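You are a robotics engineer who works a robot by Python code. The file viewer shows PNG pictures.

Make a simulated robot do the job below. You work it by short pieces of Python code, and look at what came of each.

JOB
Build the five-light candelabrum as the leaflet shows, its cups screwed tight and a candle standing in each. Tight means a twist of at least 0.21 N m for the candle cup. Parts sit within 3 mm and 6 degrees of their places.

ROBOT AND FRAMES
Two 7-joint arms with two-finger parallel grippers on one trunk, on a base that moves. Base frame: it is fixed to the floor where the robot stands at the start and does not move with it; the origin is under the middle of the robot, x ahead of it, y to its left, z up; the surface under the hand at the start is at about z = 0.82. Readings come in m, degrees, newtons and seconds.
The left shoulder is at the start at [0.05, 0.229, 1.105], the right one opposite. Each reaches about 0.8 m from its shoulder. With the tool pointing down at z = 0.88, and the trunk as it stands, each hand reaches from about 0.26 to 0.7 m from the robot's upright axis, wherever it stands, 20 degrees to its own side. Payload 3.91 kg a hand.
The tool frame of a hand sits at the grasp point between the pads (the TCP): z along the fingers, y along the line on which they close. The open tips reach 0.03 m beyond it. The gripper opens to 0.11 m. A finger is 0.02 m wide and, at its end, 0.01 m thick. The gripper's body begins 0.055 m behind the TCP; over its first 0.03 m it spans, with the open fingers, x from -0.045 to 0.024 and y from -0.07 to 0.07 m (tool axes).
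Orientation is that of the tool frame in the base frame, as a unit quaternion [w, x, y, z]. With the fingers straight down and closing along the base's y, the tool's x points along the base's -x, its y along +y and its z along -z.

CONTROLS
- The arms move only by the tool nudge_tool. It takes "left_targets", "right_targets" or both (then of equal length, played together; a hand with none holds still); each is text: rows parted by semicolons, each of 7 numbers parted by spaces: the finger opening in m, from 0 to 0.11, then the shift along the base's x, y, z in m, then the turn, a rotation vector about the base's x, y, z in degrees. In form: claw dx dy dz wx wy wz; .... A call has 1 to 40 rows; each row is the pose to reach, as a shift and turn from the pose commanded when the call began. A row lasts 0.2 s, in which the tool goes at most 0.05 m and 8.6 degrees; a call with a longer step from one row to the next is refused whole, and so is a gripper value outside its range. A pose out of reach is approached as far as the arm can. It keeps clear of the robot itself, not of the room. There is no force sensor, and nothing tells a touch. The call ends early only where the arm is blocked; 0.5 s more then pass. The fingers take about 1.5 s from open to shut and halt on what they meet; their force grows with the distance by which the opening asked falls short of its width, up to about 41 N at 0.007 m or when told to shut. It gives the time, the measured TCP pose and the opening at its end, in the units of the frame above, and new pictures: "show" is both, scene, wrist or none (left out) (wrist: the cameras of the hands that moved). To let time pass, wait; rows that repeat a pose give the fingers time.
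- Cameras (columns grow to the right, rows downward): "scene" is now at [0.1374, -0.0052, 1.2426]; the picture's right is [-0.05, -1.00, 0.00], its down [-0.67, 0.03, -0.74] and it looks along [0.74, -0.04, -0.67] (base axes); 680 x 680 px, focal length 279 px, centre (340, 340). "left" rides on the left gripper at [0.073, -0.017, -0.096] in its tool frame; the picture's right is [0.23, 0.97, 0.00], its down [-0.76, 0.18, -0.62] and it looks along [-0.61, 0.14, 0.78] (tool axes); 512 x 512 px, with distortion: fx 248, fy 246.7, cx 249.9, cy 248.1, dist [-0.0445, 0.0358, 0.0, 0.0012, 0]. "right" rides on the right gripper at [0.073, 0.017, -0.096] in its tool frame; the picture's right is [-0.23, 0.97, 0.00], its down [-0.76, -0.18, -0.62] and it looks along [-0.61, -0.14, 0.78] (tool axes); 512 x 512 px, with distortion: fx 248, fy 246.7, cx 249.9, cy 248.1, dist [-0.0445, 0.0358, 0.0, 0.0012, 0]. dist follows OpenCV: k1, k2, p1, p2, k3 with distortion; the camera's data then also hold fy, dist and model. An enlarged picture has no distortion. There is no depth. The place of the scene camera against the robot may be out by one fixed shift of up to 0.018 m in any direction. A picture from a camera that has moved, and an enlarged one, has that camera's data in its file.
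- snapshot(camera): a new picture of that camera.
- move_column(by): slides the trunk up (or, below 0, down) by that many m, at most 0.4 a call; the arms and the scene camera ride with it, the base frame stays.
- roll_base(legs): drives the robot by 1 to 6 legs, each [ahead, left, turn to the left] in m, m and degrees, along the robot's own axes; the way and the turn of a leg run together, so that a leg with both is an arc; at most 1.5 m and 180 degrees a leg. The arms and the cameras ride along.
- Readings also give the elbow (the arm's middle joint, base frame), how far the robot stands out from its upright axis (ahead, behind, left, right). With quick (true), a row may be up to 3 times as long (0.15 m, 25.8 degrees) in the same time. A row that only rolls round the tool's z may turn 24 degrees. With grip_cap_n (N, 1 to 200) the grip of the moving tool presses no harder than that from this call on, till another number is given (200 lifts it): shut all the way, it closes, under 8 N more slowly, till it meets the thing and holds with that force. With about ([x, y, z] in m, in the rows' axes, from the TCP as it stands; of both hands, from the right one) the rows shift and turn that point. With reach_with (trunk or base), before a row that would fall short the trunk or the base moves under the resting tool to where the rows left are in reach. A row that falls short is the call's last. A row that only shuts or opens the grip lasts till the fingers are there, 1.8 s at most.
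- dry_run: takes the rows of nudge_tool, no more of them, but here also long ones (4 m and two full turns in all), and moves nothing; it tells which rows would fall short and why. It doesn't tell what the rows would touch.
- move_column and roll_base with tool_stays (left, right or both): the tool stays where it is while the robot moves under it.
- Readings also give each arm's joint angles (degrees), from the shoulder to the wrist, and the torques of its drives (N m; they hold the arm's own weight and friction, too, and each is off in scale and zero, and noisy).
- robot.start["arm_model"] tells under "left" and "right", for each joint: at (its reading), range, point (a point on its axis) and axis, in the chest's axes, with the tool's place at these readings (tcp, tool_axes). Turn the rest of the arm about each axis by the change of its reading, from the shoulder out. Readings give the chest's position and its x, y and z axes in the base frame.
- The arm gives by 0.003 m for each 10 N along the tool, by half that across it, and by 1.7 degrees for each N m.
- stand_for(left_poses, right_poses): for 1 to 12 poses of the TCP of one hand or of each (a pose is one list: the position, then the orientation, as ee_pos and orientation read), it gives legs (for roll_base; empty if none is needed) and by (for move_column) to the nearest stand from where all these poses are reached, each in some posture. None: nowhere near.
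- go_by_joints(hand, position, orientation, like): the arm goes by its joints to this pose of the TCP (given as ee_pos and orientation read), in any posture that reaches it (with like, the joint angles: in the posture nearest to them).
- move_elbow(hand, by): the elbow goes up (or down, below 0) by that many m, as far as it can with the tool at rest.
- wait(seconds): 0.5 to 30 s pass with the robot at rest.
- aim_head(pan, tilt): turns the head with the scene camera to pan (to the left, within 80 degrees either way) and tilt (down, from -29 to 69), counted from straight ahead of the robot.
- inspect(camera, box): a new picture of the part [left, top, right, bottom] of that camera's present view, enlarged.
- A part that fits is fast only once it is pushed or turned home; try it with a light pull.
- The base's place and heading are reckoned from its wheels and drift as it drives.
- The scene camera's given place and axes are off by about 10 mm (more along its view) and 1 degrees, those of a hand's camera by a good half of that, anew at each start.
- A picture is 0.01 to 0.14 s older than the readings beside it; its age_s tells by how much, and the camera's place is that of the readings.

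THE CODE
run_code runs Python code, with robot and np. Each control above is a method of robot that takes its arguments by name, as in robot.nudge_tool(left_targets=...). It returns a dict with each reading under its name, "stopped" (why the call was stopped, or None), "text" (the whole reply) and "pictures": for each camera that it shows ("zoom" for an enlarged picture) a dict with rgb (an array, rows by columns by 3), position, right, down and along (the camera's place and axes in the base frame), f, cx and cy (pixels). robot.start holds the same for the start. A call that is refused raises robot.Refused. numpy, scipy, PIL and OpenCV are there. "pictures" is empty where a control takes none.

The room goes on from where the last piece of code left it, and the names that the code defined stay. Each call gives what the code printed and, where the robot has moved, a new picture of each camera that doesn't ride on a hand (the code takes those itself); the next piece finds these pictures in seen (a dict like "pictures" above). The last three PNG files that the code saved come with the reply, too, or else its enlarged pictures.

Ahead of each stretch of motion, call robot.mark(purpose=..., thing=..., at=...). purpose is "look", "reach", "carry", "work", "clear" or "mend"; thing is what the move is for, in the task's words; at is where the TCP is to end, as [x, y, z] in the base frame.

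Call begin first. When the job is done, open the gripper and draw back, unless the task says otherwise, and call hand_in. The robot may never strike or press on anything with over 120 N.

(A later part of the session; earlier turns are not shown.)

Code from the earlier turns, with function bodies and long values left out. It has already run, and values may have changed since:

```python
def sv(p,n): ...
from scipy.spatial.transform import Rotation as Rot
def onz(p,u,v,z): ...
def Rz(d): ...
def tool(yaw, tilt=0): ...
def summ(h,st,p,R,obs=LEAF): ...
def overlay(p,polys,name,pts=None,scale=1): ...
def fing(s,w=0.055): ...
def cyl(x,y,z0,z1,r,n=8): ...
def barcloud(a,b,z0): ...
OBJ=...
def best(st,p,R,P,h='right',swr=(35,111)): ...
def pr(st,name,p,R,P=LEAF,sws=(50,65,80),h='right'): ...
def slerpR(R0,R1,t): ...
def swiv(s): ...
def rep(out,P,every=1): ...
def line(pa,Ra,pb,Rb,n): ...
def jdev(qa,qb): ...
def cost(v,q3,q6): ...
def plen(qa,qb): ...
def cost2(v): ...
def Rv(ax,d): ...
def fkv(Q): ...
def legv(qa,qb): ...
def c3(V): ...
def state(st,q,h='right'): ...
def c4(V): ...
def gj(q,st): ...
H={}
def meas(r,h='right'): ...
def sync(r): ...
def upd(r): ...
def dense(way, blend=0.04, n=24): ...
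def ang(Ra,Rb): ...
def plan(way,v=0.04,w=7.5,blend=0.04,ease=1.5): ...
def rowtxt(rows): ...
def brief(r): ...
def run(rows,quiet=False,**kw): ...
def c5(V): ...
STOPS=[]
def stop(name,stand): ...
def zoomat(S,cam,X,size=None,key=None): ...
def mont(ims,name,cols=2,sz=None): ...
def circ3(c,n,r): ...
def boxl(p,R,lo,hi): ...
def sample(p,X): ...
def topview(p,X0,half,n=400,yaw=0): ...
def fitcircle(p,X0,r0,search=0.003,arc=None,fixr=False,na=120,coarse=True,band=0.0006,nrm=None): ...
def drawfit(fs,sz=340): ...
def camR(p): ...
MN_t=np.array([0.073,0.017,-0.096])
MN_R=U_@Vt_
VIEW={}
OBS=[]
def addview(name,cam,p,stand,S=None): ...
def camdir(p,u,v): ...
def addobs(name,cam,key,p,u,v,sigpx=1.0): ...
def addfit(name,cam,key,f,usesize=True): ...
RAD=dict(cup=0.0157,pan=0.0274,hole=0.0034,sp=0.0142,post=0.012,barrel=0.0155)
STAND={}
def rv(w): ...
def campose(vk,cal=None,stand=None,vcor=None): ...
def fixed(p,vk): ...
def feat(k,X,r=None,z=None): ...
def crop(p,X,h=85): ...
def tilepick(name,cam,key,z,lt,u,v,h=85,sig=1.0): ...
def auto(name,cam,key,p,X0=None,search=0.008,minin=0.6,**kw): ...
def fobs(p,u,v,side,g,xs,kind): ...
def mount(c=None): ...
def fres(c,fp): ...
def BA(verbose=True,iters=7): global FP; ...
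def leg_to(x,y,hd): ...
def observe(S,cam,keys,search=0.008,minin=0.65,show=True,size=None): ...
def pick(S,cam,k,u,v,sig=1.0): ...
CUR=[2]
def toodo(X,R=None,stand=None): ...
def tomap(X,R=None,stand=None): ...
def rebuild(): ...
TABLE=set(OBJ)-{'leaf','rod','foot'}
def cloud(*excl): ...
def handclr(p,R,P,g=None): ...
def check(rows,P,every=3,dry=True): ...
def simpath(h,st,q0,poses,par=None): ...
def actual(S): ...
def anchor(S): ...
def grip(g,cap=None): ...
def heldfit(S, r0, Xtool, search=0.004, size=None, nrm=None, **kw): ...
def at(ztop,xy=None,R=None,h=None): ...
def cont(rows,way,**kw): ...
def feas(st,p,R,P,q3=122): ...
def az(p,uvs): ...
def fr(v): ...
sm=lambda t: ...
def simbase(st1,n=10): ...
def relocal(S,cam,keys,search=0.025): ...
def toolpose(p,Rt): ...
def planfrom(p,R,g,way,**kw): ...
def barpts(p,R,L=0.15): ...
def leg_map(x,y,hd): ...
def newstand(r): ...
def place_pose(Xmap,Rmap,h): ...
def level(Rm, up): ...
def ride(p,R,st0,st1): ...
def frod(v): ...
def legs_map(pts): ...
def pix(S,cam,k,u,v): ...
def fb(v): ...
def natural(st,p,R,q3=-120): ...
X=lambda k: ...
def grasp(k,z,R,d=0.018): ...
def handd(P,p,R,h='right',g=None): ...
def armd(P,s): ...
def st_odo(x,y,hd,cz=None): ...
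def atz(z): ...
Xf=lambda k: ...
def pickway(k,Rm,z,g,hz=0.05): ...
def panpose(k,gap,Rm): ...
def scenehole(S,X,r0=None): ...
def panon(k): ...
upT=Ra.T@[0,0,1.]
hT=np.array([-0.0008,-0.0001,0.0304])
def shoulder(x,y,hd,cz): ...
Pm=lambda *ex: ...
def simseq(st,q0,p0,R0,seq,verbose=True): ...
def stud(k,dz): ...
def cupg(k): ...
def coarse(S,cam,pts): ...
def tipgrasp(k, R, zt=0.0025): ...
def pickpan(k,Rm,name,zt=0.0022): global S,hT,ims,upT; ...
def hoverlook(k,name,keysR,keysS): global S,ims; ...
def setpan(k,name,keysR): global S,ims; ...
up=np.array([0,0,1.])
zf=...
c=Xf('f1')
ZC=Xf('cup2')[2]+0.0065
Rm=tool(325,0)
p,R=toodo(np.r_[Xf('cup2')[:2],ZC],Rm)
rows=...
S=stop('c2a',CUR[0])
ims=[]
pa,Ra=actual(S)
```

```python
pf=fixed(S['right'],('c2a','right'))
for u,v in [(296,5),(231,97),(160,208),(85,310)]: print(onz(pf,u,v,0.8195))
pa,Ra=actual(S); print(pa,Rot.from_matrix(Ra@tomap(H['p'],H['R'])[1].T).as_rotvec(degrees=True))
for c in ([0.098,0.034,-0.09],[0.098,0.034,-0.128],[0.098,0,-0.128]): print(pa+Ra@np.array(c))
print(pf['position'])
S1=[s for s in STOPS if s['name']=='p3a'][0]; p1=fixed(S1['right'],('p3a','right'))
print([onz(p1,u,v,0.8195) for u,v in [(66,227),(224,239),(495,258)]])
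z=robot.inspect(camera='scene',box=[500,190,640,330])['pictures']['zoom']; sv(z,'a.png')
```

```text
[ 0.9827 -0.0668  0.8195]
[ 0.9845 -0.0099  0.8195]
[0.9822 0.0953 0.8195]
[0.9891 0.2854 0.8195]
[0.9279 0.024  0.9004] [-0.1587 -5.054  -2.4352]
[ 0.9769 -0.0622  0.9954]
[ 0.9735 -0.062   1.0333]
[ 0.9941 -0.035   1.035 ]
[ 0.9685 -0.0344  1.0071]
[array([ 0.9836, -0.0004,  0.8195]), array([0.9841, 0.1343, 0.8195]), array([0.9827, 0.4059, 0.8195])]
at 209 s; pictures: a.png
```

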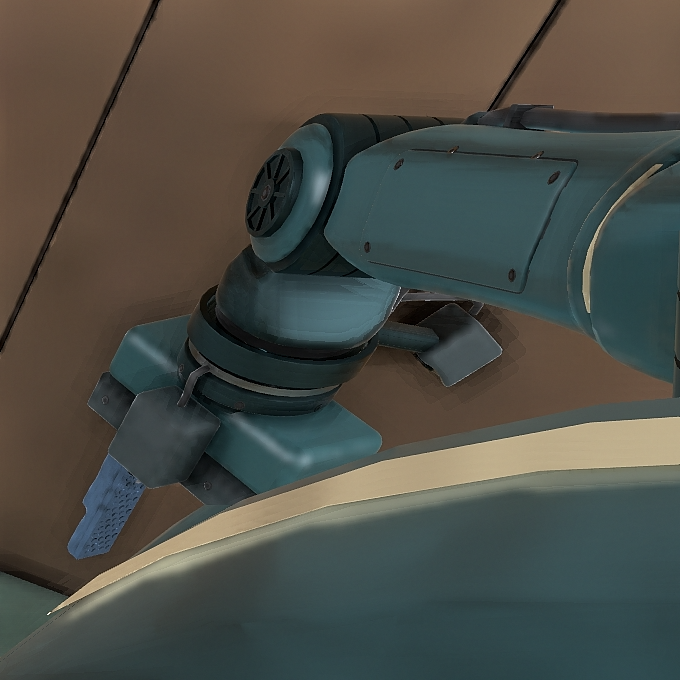

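```python
OBJ['wall']=np.array([[0.986,y,z] for y in np.arange(-0.6,0.6,0.012) for z in np.arange(0.83,1.3,0.012)])
Rm=tool(200,0); p,R=toodo(np.r_[Xf('cup2')[:2],ZC],Rm)
pm,_=tomap(H['p'],H['R'])
w1=toodo(pm+[-0.03,0,0.004],tool(308)); w2=toodo(pm+[-0.035,0,0.006],tool(240))
rows=plan([(w1[0],w1[1],0.05,0.003),(w2[0],w2[1],0.05,0.003),(p+[0,0,0.036],R,0.05)],v=0.016,w=8.3,ease=1)
print(len(rows)); o=check(cont(rows,[(p,)]),cloud('cup2'),1)
```

```text
17
0 [ 0.914 -0.018  0.898] [76, 86, -108, 37, 116, -71, -120] E [ 0.64 -0.09  1.18] sw 59 arm 0.027 hand 0.000 err 0.000
1 [ 0.9   -0.018  0.9  ] [78, 91, -106, 46, 111, -70, -107] E [ 0.63 -0.12  1.19] sw 63 arm 0.041 hand 0.015 err 0.000
2 [ 0.892 -0.017  0.901] [78, 93, -105, 50, 109, -70, -96] E [ 0.63 -0.13  1.19] sw 64 arm 0.049 hand 0.028 err 0.000
3 [ 0.89  -0.017  0.902] [78, 93, -105, 51, 108, -70, -88] E [ 0.63 -0.13  1.19] sw 65 arm 0.051 hand 0.029 err 0.000
4 [ 0.889 -0.017  0.902] [78, 94, -104, 51, 108, -70, -80] E [ 0.63 -0.13  1.19] sw 65 arm 0.051 hand 0.029 err 0.000
5 [ 0.889 -0.017  0.902] [77, 94, -104, 52, 108, -70, -72] E [ 0.63 -0.13  1.19] sw 65 arm 0.052 hand 0.030 err 0.000
6 [ 0.888 -0.017  0.902] [77, 94, -104, 52, 108, -70, -64] E [ 0.63 -0.13  1.19] sw 65 arm 0.053 hand 0.033 err 0.000
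7 [ 0.887 -0.017  0.903] [77, 94, -104, 52, 108, -70, -56] E [ 0.63 -0.13  1.19] sw 65 arm 0.053 hand 0.034 err 0.000
8 [ 0.887 -0.017  0.903] [77, 94, -103, 53, 108, -70, -48] E [ 0.63 -0.13  1.19] sw 65 arm 0.053 hand 0.032 err 0.000
9 [ 0.887 -0.017  0.903] [77, 94, -103, 53, 107, -70, -40] E [ 0.63 -0.13  1.19] sw 65 arm 0.053 hand 0.031 err 0.000
10 [ 0.887 -0.017  0.903] [77, 94, -103, 53, 108, -70, -32] E [ 0.63 -0.13  1.19] sw 65 arm 0.053 hand 0.032 err 0.000
11 [ 0.89  -0.017  0.903] [76, 94, -103, 51, 108, -70, -25] E [ 0.63 -0.13  1.19] sw 65 arm 0.051 hand 0.030 err 0.000
12 [ 0.896 -0.017  0.902] [76, 92, -104, 48, 110, -70, -19] E [ 0.63 -0.12  1.19] sw 64 arm 0.044 hand 0.026 err 0.000
13 [ 0.903 -0.018  0.9  ] [75, 90, -104, 44, 112, -70, -13] E [ 0.63 -0.11  1.18] sw 62 arm 0.038 hand 0.023 err 0.000
14 [ 0.91  -0.018  0.899] [74, 88, -105, 39, 114, -71, -8] E [ 0.64 -0.1   1.18] sw 61 arm 0.031 hand 0.021 err 0.000
15 [ 0.917 -0.018  0.898] [73, 85, -105, 34, 117, -71, -3] E [ 0.64 -0.09  1.18] sw 59 arm 0.024 hand 0.015 err 0.000
16 [ 0.92  -0.018  0.897] [72, 84, -105, 32, 118, -72, -1] E [ 0.64 -0.08  1.17] sw 58 arm 0.021 hand 0.013 err 0.000
17 [ 0.92  -0.018  0.879] [67, 81, -106, 28, 124, -70, -3] E [ 0.64 -0.07  1.16] sw 52 arm 0.021 hand 0.013 err 0.000
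18 [ 0.92  -0.018  0.861] [61, 78, -105, 24, 129, -69, -6] E [ 0.64 -0.06  1.15] sw 47 arm 0.021 hand 0.013 err 0.000
min arm 0.021 (row 17) hand 0.000 (row 0)
every row is in reach
at 209 s; pictures: scene
```

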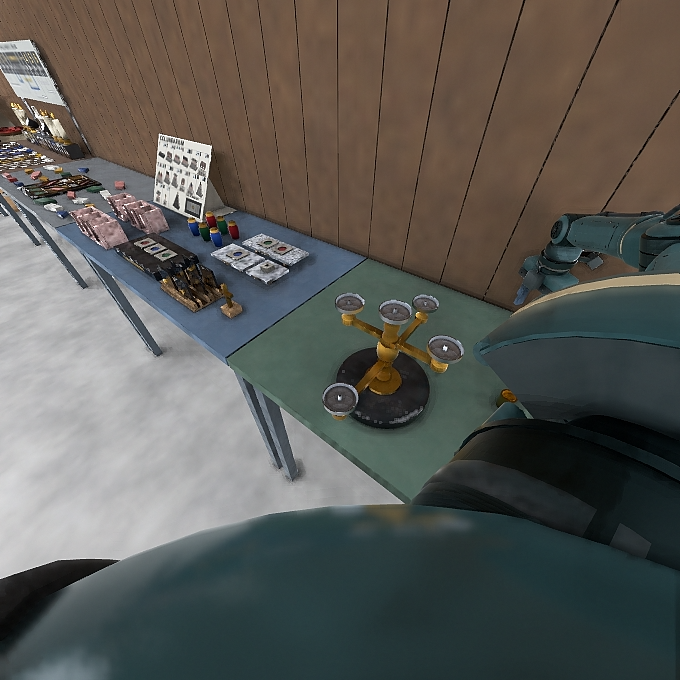

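```python
robot.mark(purpose='mend',thing='hand camera off the wall, back over the candle cup',at=[float(v) for v in p+[0,0,0.036]])
r=run(rows)
S=stop('c2b',CUR[0]); sv(S['right'],'b.png'); ims=[]
observe(S,'right',['cup2','cup3'],search=0.004); 
OBS[:]=[o for o in OBS if o['view']!=('c2a','right')]
BA(False); pa,Ra=actual(S); print((toodo(pa)-H['p'])*1000, H['st'],Xf('cup2'))
mont(ims,'a.png',5,250)
z=robot.inspect(camera='scene',box=[470,190,610,330])['pictures']['zoom']; sv(z,'c.png')
```

```text
t 212.5 p [ 0.9199 -0.0186  0.8978] err mm [-0.1 -0.2  0.4] deg 0.44 g 0.051 q [69.5, 84.6, -100.7, 33.1, 116.1, -72.1, 0.6] E [0.6408, -0.088, 1.1718] tau [4.66, 5.92, 2.83, -2.39, -0.11, 0.01, 0.1] stop None
cup2 [0.924  0.0225 0.8553] r 0.0160 inl 1.00 
cup3 [ 0.8695 -0.1027  0.8552] r 0.0161 inl 0.79 
[ 0.0634  0.586  -0.6591] (0.1007, -0.0218, 73.08178158285916, 1.1938) [0.9236 0.0225 0.855 ]
at 213 s; pictures: scene, b.png, a.png, c.png
```

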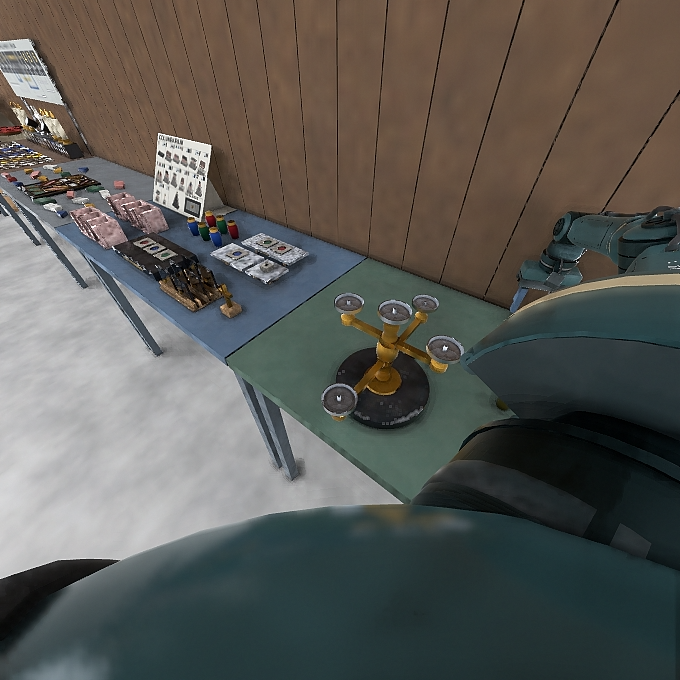

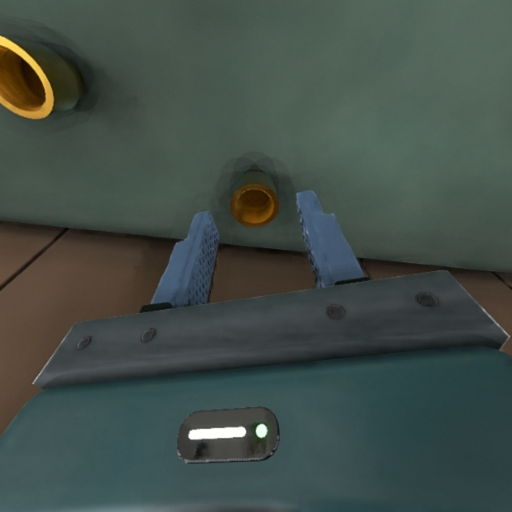

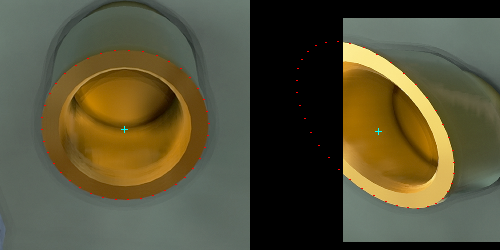

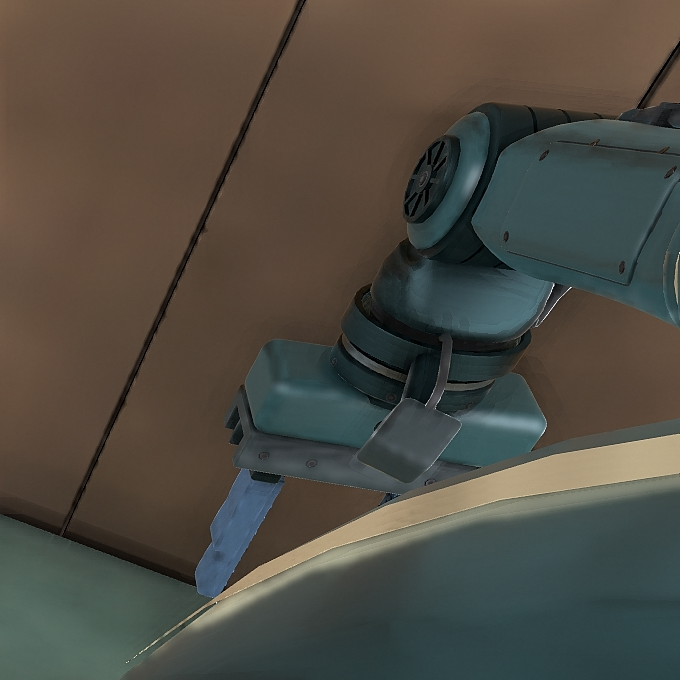

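```python
def pickcup(k,Rm,name,cap=15):
    global S,hT,upT,ims
    anchor(S); tgt=lambda:toodo(np.r_[Xf(k)[:2],Xf(k)[2]+0.0065],Rm)
    p,R=tgt(); run(plan([(p,R,0.044)],v=0.018,ease=1.2))
    S=stop(name+'c',CUR[0]); ims=[]; observe(S,'right',[k],search=0.003); BA(False); anchor(S)
    pa,Ra=actual(S); upT=Ra.T@[0,0,1.]; hs,hp,zf=heldfit(S,RAD['cup'],Ra.T@(Xf(k)-pa),nrm=upT)
    e=H['R']@np.array([hp[0],hp[1],0]); print('off axis',(hp*1000).round(2))
    rows=[(H['p'],H['R'],0.0)]
    if abs(hp[0])>0.0006 or abs(hp[1])>0.0015: p=H['p']+0.9*e; rows=[(p,H['R'],0.040),(p,H['R'],0.0)]
    run(rows,grip_cap_n=cap)
    S=stop(name+'d',CUR[0]); addview(S['name'],'right',S['right'],S['stand'],S); pa,Ra=actual(S)
    upT=Ra.T@[0,0,1.]; hs,hp,zf=heldfit(S,RAD['cup'],[0,0,(Ra.T@(Xf(k)-pa))[2]],nrm=upT); hT=(hp+hs)/2; print('hT',hT,upT)
    OBJ.pop(k,None); TABLE.discard(k)
robot.mark(purpose='reach',thing='candle cup',at=[float(v) for v in p])
pickcup('cup2',Rm,'c2'); mont(ims,'a.png',5,250); sv(S['right'],'b.png')
```

```text
anchor shift mm [ 0.1  0.6 -0.7] deg 0.43
t 213.8 p [ 0.9203 -0.0182  0.8622] err mm [-0.   0.3  0.7] deg 0.52 g 0.0445 q [60.4, 80.3, -101.5, 27.7, 125.5, -67.4, -3.6] E [0.6393, -0.0733, 1.1551] tau [4.08, 8.89, 2.0, -3.42, 0.0, 0.11, 0.14] stop None
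cup2 [0.9232 0.0233 0.855 ] r 0.0159 inl 1.00 
anchor shift mm [ 0.3  0.3 -0. ] deg 0.48
held: on plane [ 0.0004 -0.      0.0065] by size [ 0.0002 -0.0001  0.0067] r 0.01592 inl 1.00
off axis [ 0.37 -0.04  6.46]
t 215.3 p [ 0.9203 -0.0183  0.8622] err mm [-0.3 -0.1  0.7] deg 0.04 g 0.0293 q [60.3, 80.3, -101.5, 27.8, 125.5, -67.4, -3.5] E [0.6393, -0.0733, 1.1551] tau [4.54, 8.54, 2.18, -3.26, 0.0, -0.01, 0.07] stop None
held: on plane [ 0.     -0.0003  0.0062] by size [-0.0001 -0.0003  0.0064] r 0.01594 inl 0.74
hT [-0.     -0.0003  0.0063] [-0.0075  0.0012 -1.    ]
at 215 s; pictures: scene, a.png, b.png
```

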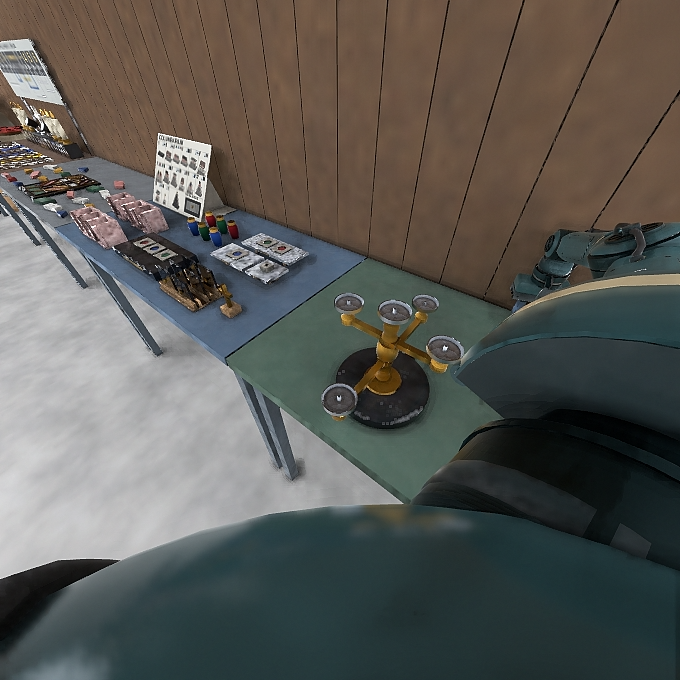

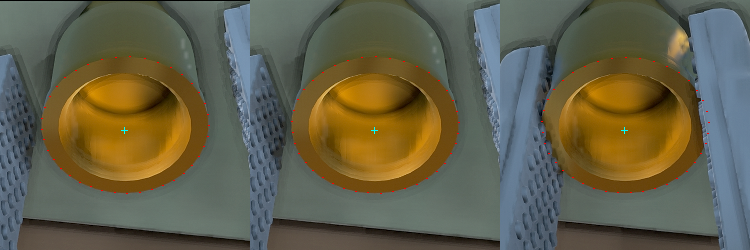

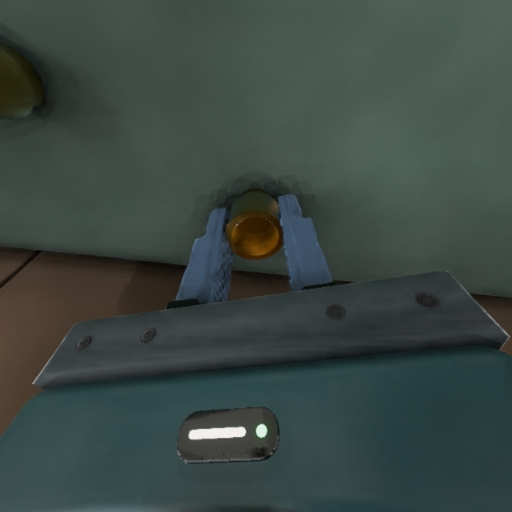

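```python
HC=0.0355
def cuppose(k,gap,yaw):  # cup's underside gap above the stud tip, tool vertical
    Rm=tool(yaw,0); return place_pose(Xf(k)+[0,0,gap+HC],Rm,hT)
def mp(p,yaw,g=None,bl=None,tl=0):
    a,b=toodo(p,tool(yaw,tl)); return (a,b,g)+(() if bl is None else (bl,))
ph,Rh=cuppose('f1',0.030,425)
rows=plan([mp([0.905,0.03,0.93],212,None,0.04),mp([0.80,0.11,1.04],315,None,0.06),mp([0.70,0.195,1.065],405,None,0.03),(ph,Rh)],v=0.035,w=14,ease=2.5)
print(len(rows)); o=check(rows,cloud(),2)
print(max(ang(a[1],b[1]) for a,b in zip(rows,rows[1:])))
```

```text
20
0 [ 0.919 -0.017  0.868] [62, 82, -101, 30, 123, -68, -3] E [ 0.64 -0.08  1.16] sw 52 arm 0.023 hand 0.014 err 0.000
2 [ 0.904 -0.01   0.917] [72, 91, -96, 46, 107, -73, -3] E [ 0.64 -0.12  1.19] sw 67 arm 0.038 hand 0.027 err 0.000
4 [0.876 0.012 0.958] [76, 97, -89, 61, 98, -80, -19] E [ 0.63 -0.15  1.2 ] sw 78 arm 0.059 hand 0.044 err 0.000
6 [0.85  0.034 0.987] [78, 100, -84, 71, 94, -85, -39] E [ 0.62 -0.16  1.2 ] sw 83 arm 0.062 hand 0.074 err 0.000
8 [0.823 0.057 1.015] [80, 100, -80, 78, 92, -90, -59] E [ 0.62 -0.16  1.2 ] sw 88 arm 0.064 hand 0.099 err 0.000
10 [0.795 0.081 1.036] [80, 100, -77, 85, 91, -94, -79] E [ 0.62 -0.16  1.2 ] sw 91 arm 0.064 hand 0.117 err 0.000
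12 [0.767 0.107 1.049] [81, 98, -74, 90, 91, -97, -99] E [ 0.62 -0.15  1.2 ] sw 93 arm 0.063 hand 0.088 err 0.000
14 [0.738 0.134 1.057] [81, 96, -73, 95, 92, -98, -120] E [ 0.63 -0.14  1.2 ] sw 95 arm 0.062 hand 0.069 err 0.000
16 [0.709 0.161 1.06 ] [81, 93, -71, 98, 92, -100, -140] E [ 0.63 -0.13  1.2 ] sw 96 arm 0.060 hand 0.067 err 0.000
18 [0.688 0.177 1.04 ] [79, 91, -73, 102, 92, -96, -156] E [ 0.64 -0.12  1.2 ] sw 94 arm 0.058 hand 0.045 err 0.000
19 [0.685 0.179 1.037] [79, 91, -73, 102, 91, -96, -158] E [ 0.64 -0.12  1.2 ] sw 93 arm 0.058 hand 0.041 err 0.000
min arm 0.023 (row 0) hand 0.014 (row 0)
right hand would fall short: row 16, 17, 18 (row 16: joint 2, 5, 7 at its end (1 is at the shoulder); short by 0.003 m and 21.0 degrees; another posture of the arm reaches the last pose; with reach_with the robot looks for a place from which the rows are in reach)
13.60129668545191
at 215 s; pictures: scene
```

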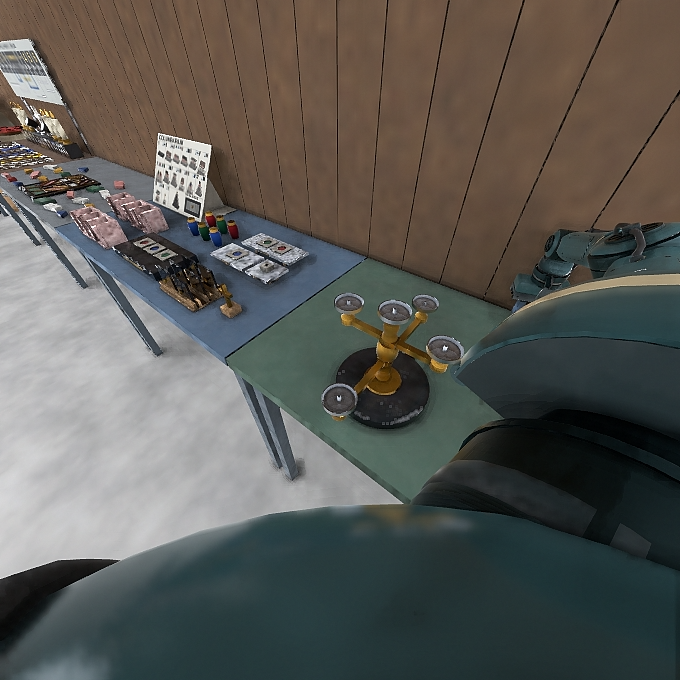

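```python
def rowtxt(rows):
    out=[];prev=np.zeros(3)
    for p,R,g in rows:
        v=Rot.from_matrix(R@H['R'].T).as_rotvec(degrees=True); n=np.linalg.norm(v)
        if n>1e-6: v=min([v*(1+360*k/n) for k in (-1,0,1)],key=lambda a:np.linalg.norm(a-prev))
        prev=v; out.append('%.4f %.5f %.5f %.5f %.3f %.3f %.3f'%(g,*(p-H['p']),*v))
    return '; '.join(out)
print(rowtxt(rows).replace('; ','\n'))
print(robot.dry_run(right_targets=rowtxt(rows))['text'])
```

```text
0.0000 -0.00170 0.00075 0.00634 -0.020 0.035 1.090
0.0000 -0.00682 0.00301 0.02536 -0.079 0.138 4.362
0.0000 -0.01651 0.00824 0.05514 -0.172 0.282 11.466
0.0000 -0.03084 0.01881 0.08044 -0.250 0.336 24.669
0.0000 -0.04441 0.02997 0.09681 -0.299 0.320 38.270
0.0000 -0.05776 0.04118 0.11134 -0.340 0.287 51.871
0.0000 -0.07111 0.05239 0.12586 -0.380 0.250 65.473
0.0000 -0.08446 0.06360 0.14038 -0.417 0.208 79.074
0.0000 -0.09793 0.07507 0.15374 -0.453 0.163 92.675
0.0000 -0.11162 0.08699 0.16499 -0.486 0.112 106.276
0.0000 -0.12553 0.09935 0.17423 -0.517 0.056 119.877
0.0000 -0.13963 0.11212 0.18159 -0.545 -0.006 133.479
0.0000 -0.15393 0.12527 0.18720 -0.571 -0.075 147.080
0.0000 -0.16838 0.13876 0.19128 -0.593 -0.151 160.681
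0.0000 -0.18286 0.15231 0.19506 -0.611 -0.235 174.282
0.0000 -0.19734 0.16584 0.19872 -0.625 -0.330 187.883
0.0000 -0.21171 0.17876 0.19878 -0.633 -0.438 201.484
0.0000 -0.22487 0.18941 0.19015 -0.635 -0.552 214.217
0.0000 -0.23287 0.19506 0.17898 -0.632 -0.632 222.145
0.0000 -0.23554 0.19694 0.17524 -0.630 -0.660 224.788
every row is in reach
at 215 s; pictures: scene
```

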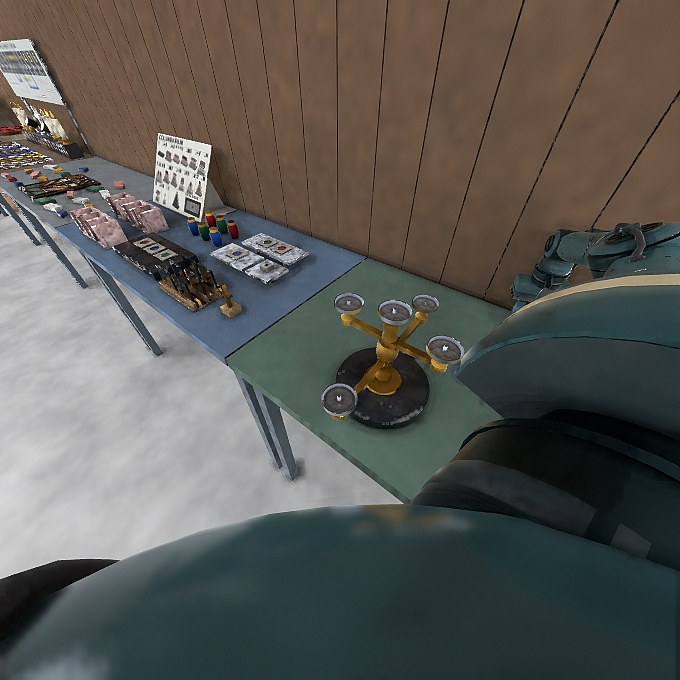

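```python
robot.mark(purpose='carry',thing='candle cup',at=[float(v) for v in ph-[0,0,0.032]])
r=run(rows,quick=True)
S=stop('c2e',CUR[0]); sv(S['right'],'b.png'); ims=[]
hs,hp,zf=heldfit(S,RAD['cup'],hT,search=0.002,nrm=upT)
observe(S,'right',['f1','f2','rod','cup1','cup3'],search=0.003)
observe(S,'scene',['n1','f1','n2','f2','rod'])
mont(ims,'a.png',5,250); pa,Ra=actual(S); print((pa+Ra@hT-Xf('f1')-[0,0,HC])*1000,Ra[:,2])
```

```text
t 219.6 p [0.6847 0.1786 1.0383] err mm [-0.4 -0.1  1.6] deg 0.32 g 0.0293 q [75.5, 91.0, -69.1, 102.2, 91.6, -95.9, -158.0] E [0.6366, -0.1186, 1.1916] tau [5.86, 2.98, 6.16, -0.23, -0.05, 0.11, 0.04] stop None
held: on plane [-0.     -0.0003  0.0063] by size [ 0.0001 -0.0002  0.0062] r 0.01598 inl 0.72
cup1 [ 0.6454 -0.0179  0.8551] r 0.0158 inl 0.58 REJ
cup3 [ 0.8706 -0.1034  0.855 ] r 0.0160 inl 0.93 
[-0.7988 -0.4141 31.4388] [ 0.0012  0.0048 -1.    ]
at 220 s; pictures: scene, b.png, a.png
```

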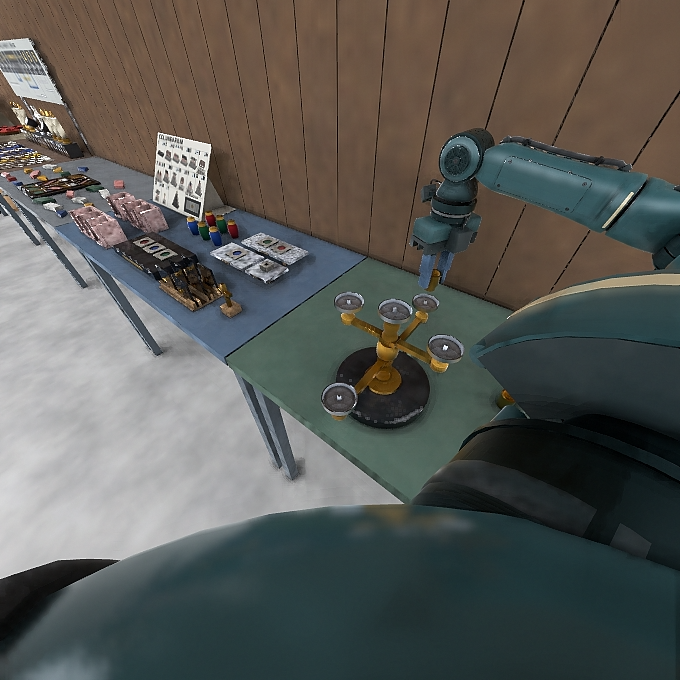

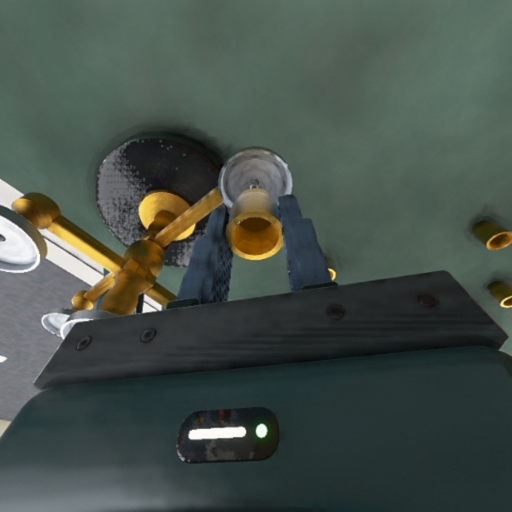

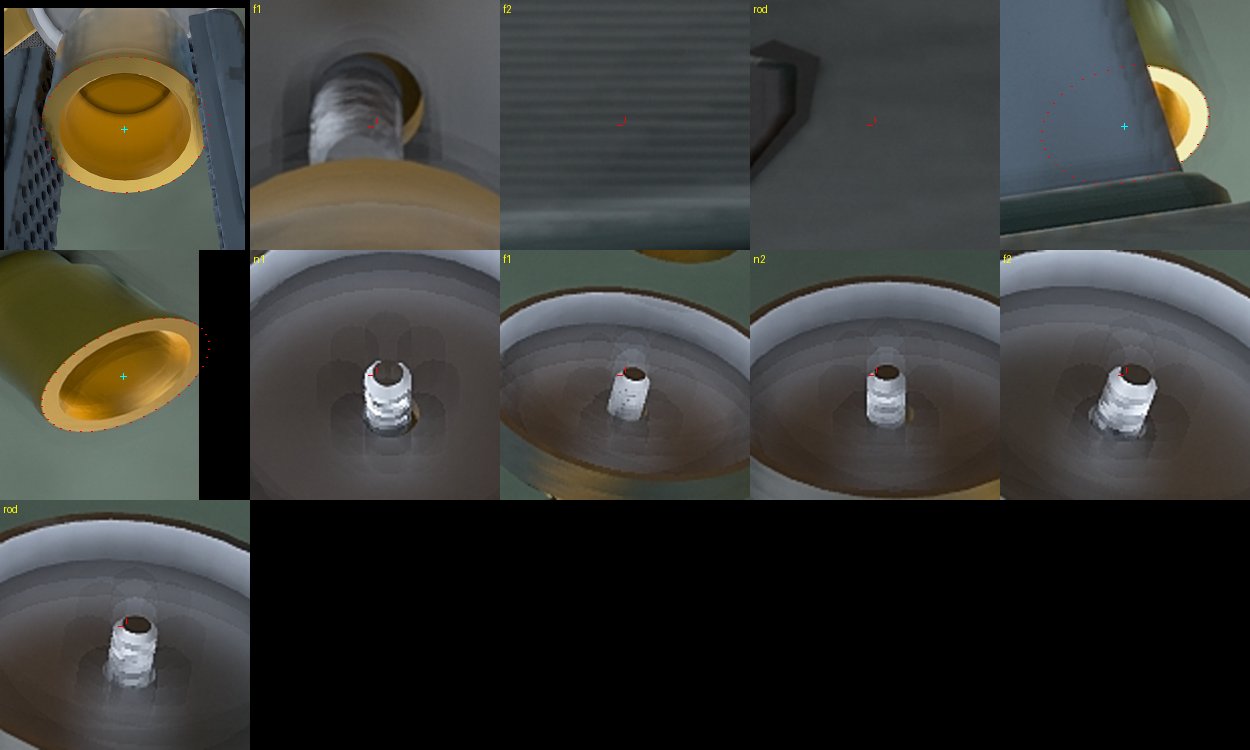

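```python
vk=('c2e','right'); c=Xf('f1')
zf=fixed(zoomat({'right':fixed(S['right'],vk),'z':{}},'right',c+[0,0,0.006],size=100),vk)
cr=pa+Ra@hT; ax=Ra[:,2]
overlay(zf,[circ3(c,up,0.0019),circ3(c-0.008*up,up,0.0035),circ3(c-0.002*up,up,0.028),circ3(c-0.002*up,up,0.026),circ3(cr,ax,0.016),circ3(cr+HC*ax,ax,0.012),circ3(cr+0.025*ax,ax,0.015)],'a.png',scale=2)
vs=('c2e','scene'); zs=fixed(zoomat({'scene':fixed(S['scene'],vs),'z':{}},'scene',c+[0,0,0.025],size=70),vs)
overlay(zs,[circ3(c,up,0.0019),circ3(c-0.002*up,up,0.028),circ3(cr,ax,0.016),circ3(cr+HC*ax,ax,0.012),circ3(cr+0.025*ax,ax,0.015)],'b.png',scale=1.5)
print(S['p'],meas(robot.wait(seconds=0.5))[0] if False else '',S['right']['position'],S['p']+S['R']@MN_t, ang(camR(S['right']),S['R']@MN_R))
```

```text
Traceback (most recent call last):
  File "code167", line 6, in <module>
    overlay(zs,[circ3(c,up,0.0019),circ3(c-0.002*up,up,0.028),circ3(cr,ax,0.016),circ3(cr+HC*ax,ax,0.012),circ3(cr+0.025*ax,ax,0.015)],'b.png',scale=1.5)
    ~~~~~~~^^^^^^^^^^^^^^^^^^^^^^^^^^^^^^^^^^^^^^^^^^^^^^^^^^^^^^^^^^^^^^^^^^^^^^^^^^^^^^^^^^^^^^^^^^^^^^^^^^^^^^^^^^^^^^^^^^^^^^^^^^^^^^^^^^^^^^^^^^^^^^
  File "code15", line 8, in overlay
    if scale!=1: im=im.resize((im.width*scale,im.height*scale),Image.BICUBIC)
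                    ~~~~~~~~~^^^^^^^^^^^^^^^^^^^^^^^^^^^^^^^^^^^^^^^^^^^^^^^^
TypeError: 'float' object cannot be interpreted as an integer
at 220 s; pictures: a.png
```

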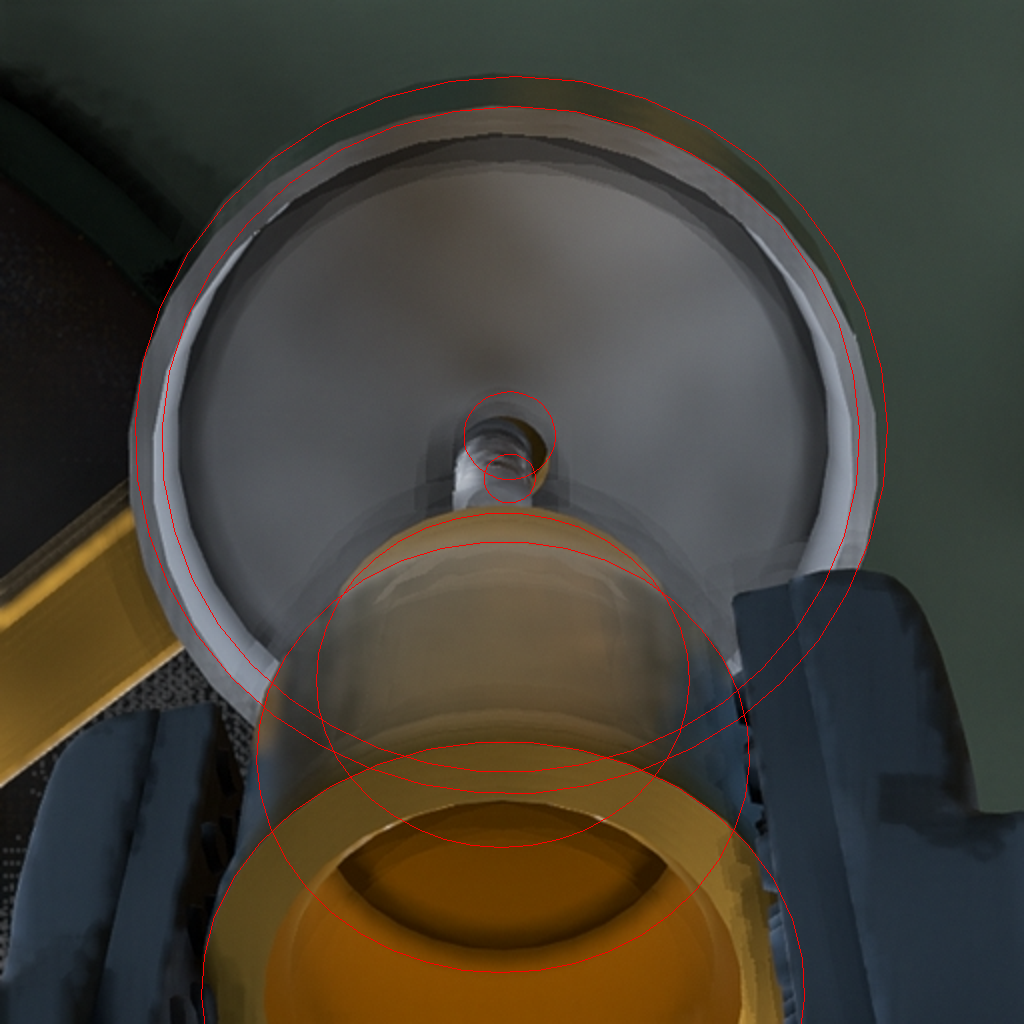

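```python
overlay(zs,[circ3(c,up,0.0019),circ3(c-0.002*up,up,0.028),circ3(cr,ax,0.016),circ3(cr+HC*ax,ax,0.012),circ3(cr+0.025*ax,ax,0.015)],'b.png',scale=2)
print(S['p'],S['right']['position'],S['p']+S['R']@MN_t, ang(camR(S['right']),S['R']@MN_R))
z=robot.snapshot(camera='right'); print({k:v for k,v in z.items() if k in ('right_ee_pos','time')}, z['pictures']['right']['position'])
print(zs['right'],zs['down'],zs['along'],zs['f']/np.linalg.norm(c-zs['position']))
```

```text
[0.6847 0.1786 1.0383] [0.7326 0.2344 1.1343] [0.7336 0.2348 1.1347] 0.0981862363857729
{} [0.7326 0.2344 1.1343]
[ 0.6134 -0.7898 -0.0003] [-0.562  -0.4362 -0.7027] [ 0.5548  0.4312 -0.7115] 4331.994551511053
at 220 s; pictures: b.png
```

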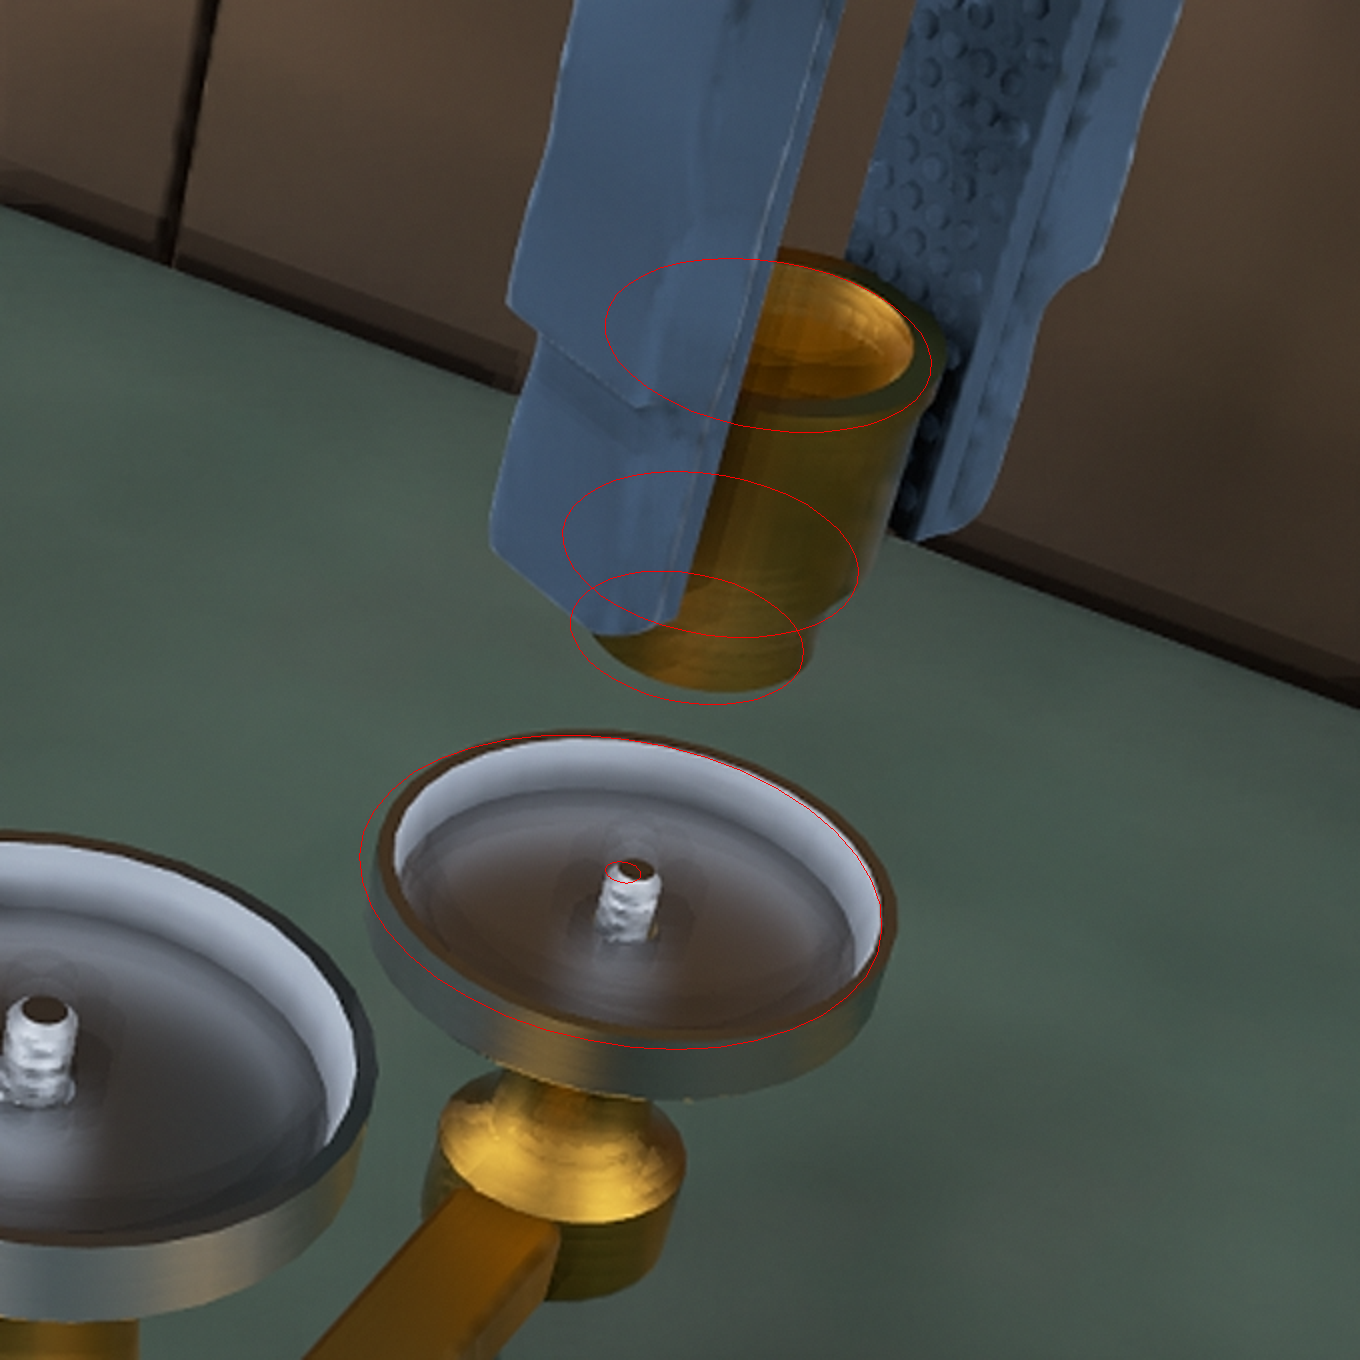

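```python
def reanchor(S,zf,u,v,X):
    # shift the hand's estimate sideways so that pixel (u,v) of the corrected zoom zf falls on the known point X
    d=np.array(X)-onz(zf,u,v,X[2]); pa,Ra=actual(S); pa=pa+d
    p,R=toodo(pa,Ra); print('shift by sight',(d*1000).round(1),'anchor',((p-H['p'])*1000).round(1),'tilt',Ra[:2,2]); 
    H['off']=p-S['p']; H['Roff']=R@S['R'].T; H['p'],H['R']=p,R; return pa,Ra
def est(r=None):  # hand pose in the map from the readings and the last sight correction
    p,R=meas(H['r'] if r is None else r); return tomap(p+H['off'],H['Roff']@R)
pa,Ra=reanchor(S,zf,246.5,253.5,Xf('f1')); print((pa+Ra@(hT+[0,0,HC])-Xf('f1'))*1000)
ph,Rh=cuppose('f1',0.0015,425)
r=run(plan([(ph+[0,0,0.012],Rh,None,0.005),(ph,Rh)],v=0.012,ease=1.5))
S=stop('c2f',CUR[0]); pa,Ra=est(); print((pa+Ra@(hT+[0,0,HC])-Xf('f1'))*1000,Ra[:2,2])
def cupviews(S,k,pa,Ra,h=None):
    h=hT if h is None else h; c=Xf(k); cr=pa+Ra@h; ax=Ra[:,2]
    t,M=mount()
    def pose(p):
        q=dict(p); q['position']=pa+Ra@t; q['right'],q['down'],q['along']=(Ra@M).T; return q
    zf=pose(zoomat({'right':pose(S['right']),'z':{}},'right',c+[0,0,0.012],size=128))
    L=[circ3(c-0.002*up,up,0.028),circ3(cr,ax,0.016),circ3(cr+HC*ax,ax,0.012)]
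    overlay(zf,L,'a.png',scale=2)
    vs=(S['name'],'scene')
    if vs not in VIEW: addview(S['name'],'scene',S['scene'],S['stand'],S)
    zs=fixed(zoomat({'scene':fixed(S['scene'],vs),'z':{}},'scene',c+[0,0,0.012],size=60),vs); overlay(zs,L,'b.png',scale=1)
    return zf,zs
zf,zs=cupviews(S,'f1',pa,Ra)
```

```text
shift by sight [2.3 1.  0. ] anchor [1.6 0.5 1.4] tilt [0.0012 0.0048]
[ 1.5857  0.7713 31.4392]
t 221.0 p [0.6833 0.1771 1.0085] err mm [-1.8 -1.6  0.3] deg 0.31 g 0.0293 q [72.4, 91.4, -71.5, 102.8, 90.7, -90.9, -157.6] E [0.6338, -0.1175, 1.1922] tau [5.62, 3.37, 6.38, -0.42, -0.13, 0.11, -0.01] stop None
[ 0.1904 -1.1403  1.6387] [-0.0004 -0.0035]
at 221 s; pictures: scene, a.png, b.png
```

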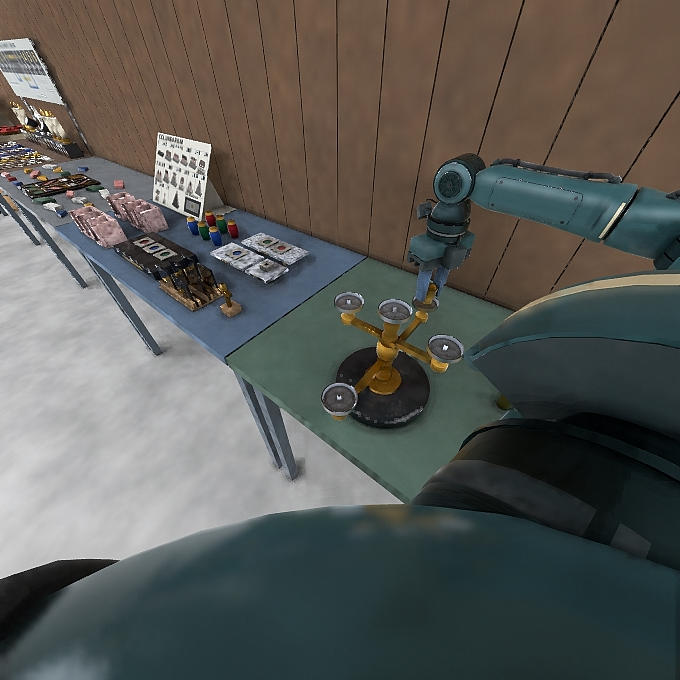

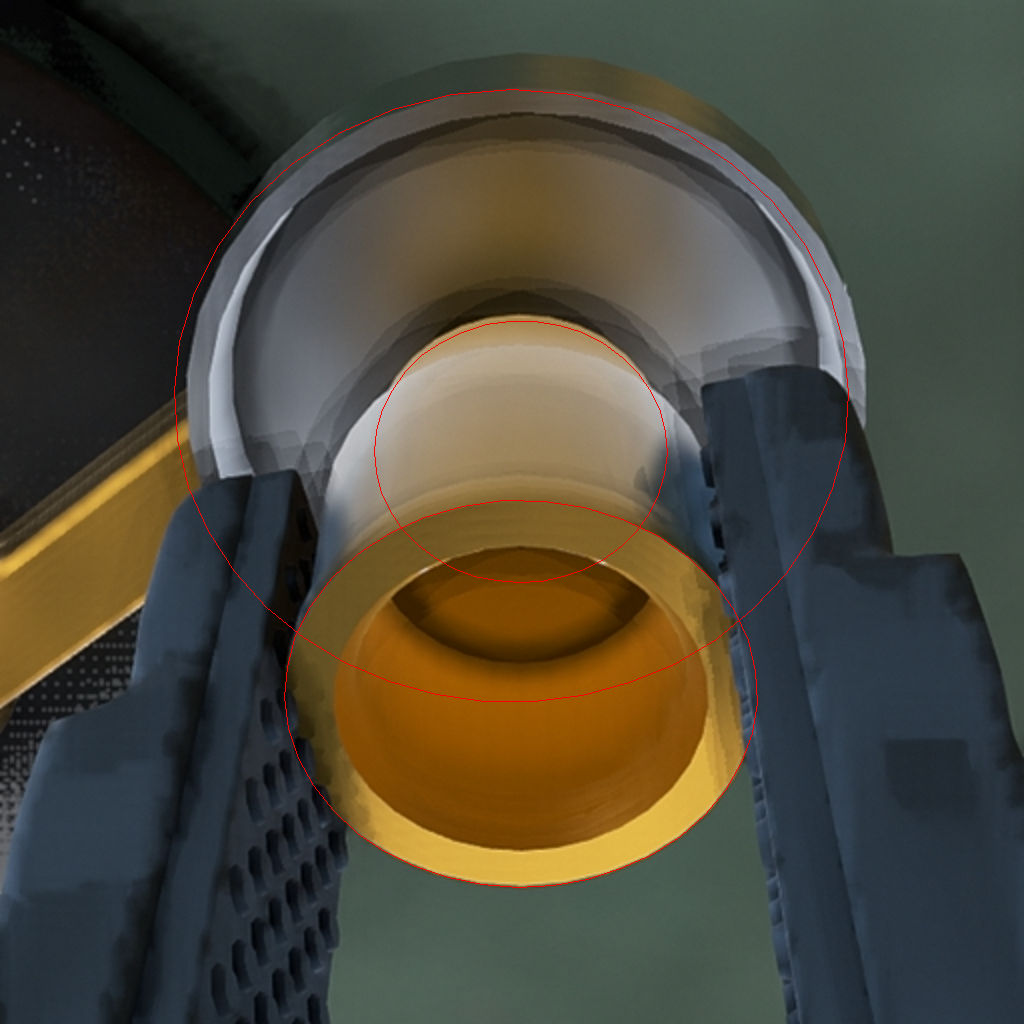

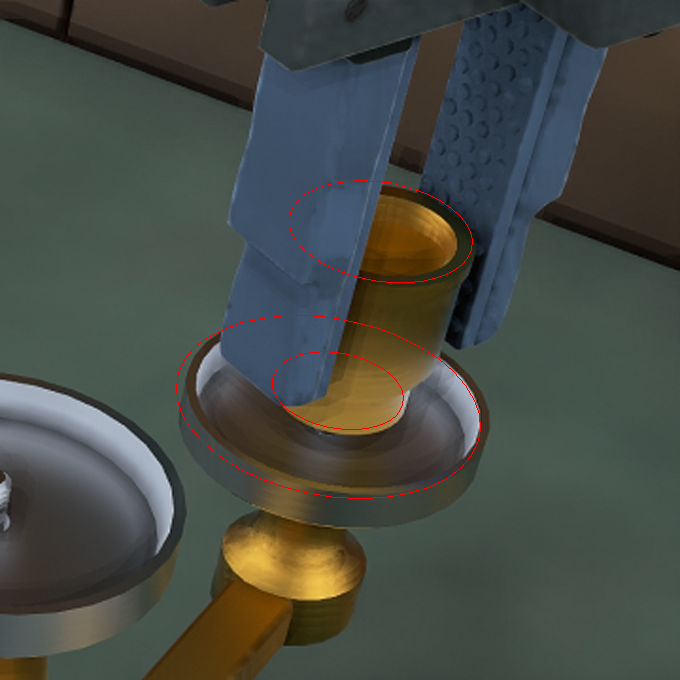

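```python
d=Rz(-np.degrees(STAND[CUR[0]][2]))@np.array([0.0005,0.0007,0])
p0=meas(H['r'])[0]; c0=H['p'].copy()
r=run(plan([(H['p']+d+[0,0,-0.001],None,None,0.0005),(H['p']+d+[0,0,-0.0048],)],v=0.0015,ease=1))
print('moved',(meas(r)[0]-p0)*1000,'asked',(H['p']-c0)*1000)
S=stop('c2g',CUR[0]); pa,Ra=est(); ims=[]; hs,hp,_=heldfit(S,RAD['cup'],hT,search=0.002,nrm=upT); print((pa+Ra@(hT+[0,0,HC])-Xf('f1'))*1000,Ra[:2,2])
zf,zs=cupviews(S,'f1',pa,Ra)
```

```text
t 222.3 p [0.6836 0.1787 1.0026] err mm [-2.  -0.7 -0.8] deg 0.31 g 0.0293 q [71.8, 91.1, -71.8, 102.5, 90.5, -90.1, -157.6] E [0.6362, -0.1181, 1.1924] tau [5.86, 3.49, 6.21, -0.67, -0.03, 0.09, -0.02] stop None
moved [ 0.3  1.6 -5.9] asked [ 0.5327  0.6754 -4.8   ]
held: on plane [-0.     -0.0003  0.0063] by size [ 0.0002 -0.0002  0.006 ] r 0.01600 inl 0.72
[ 0.414   0.4722 -4.2613] [-0.0004 -0.0035]
at 222 s; pictures: scene, a.png, b.png
```

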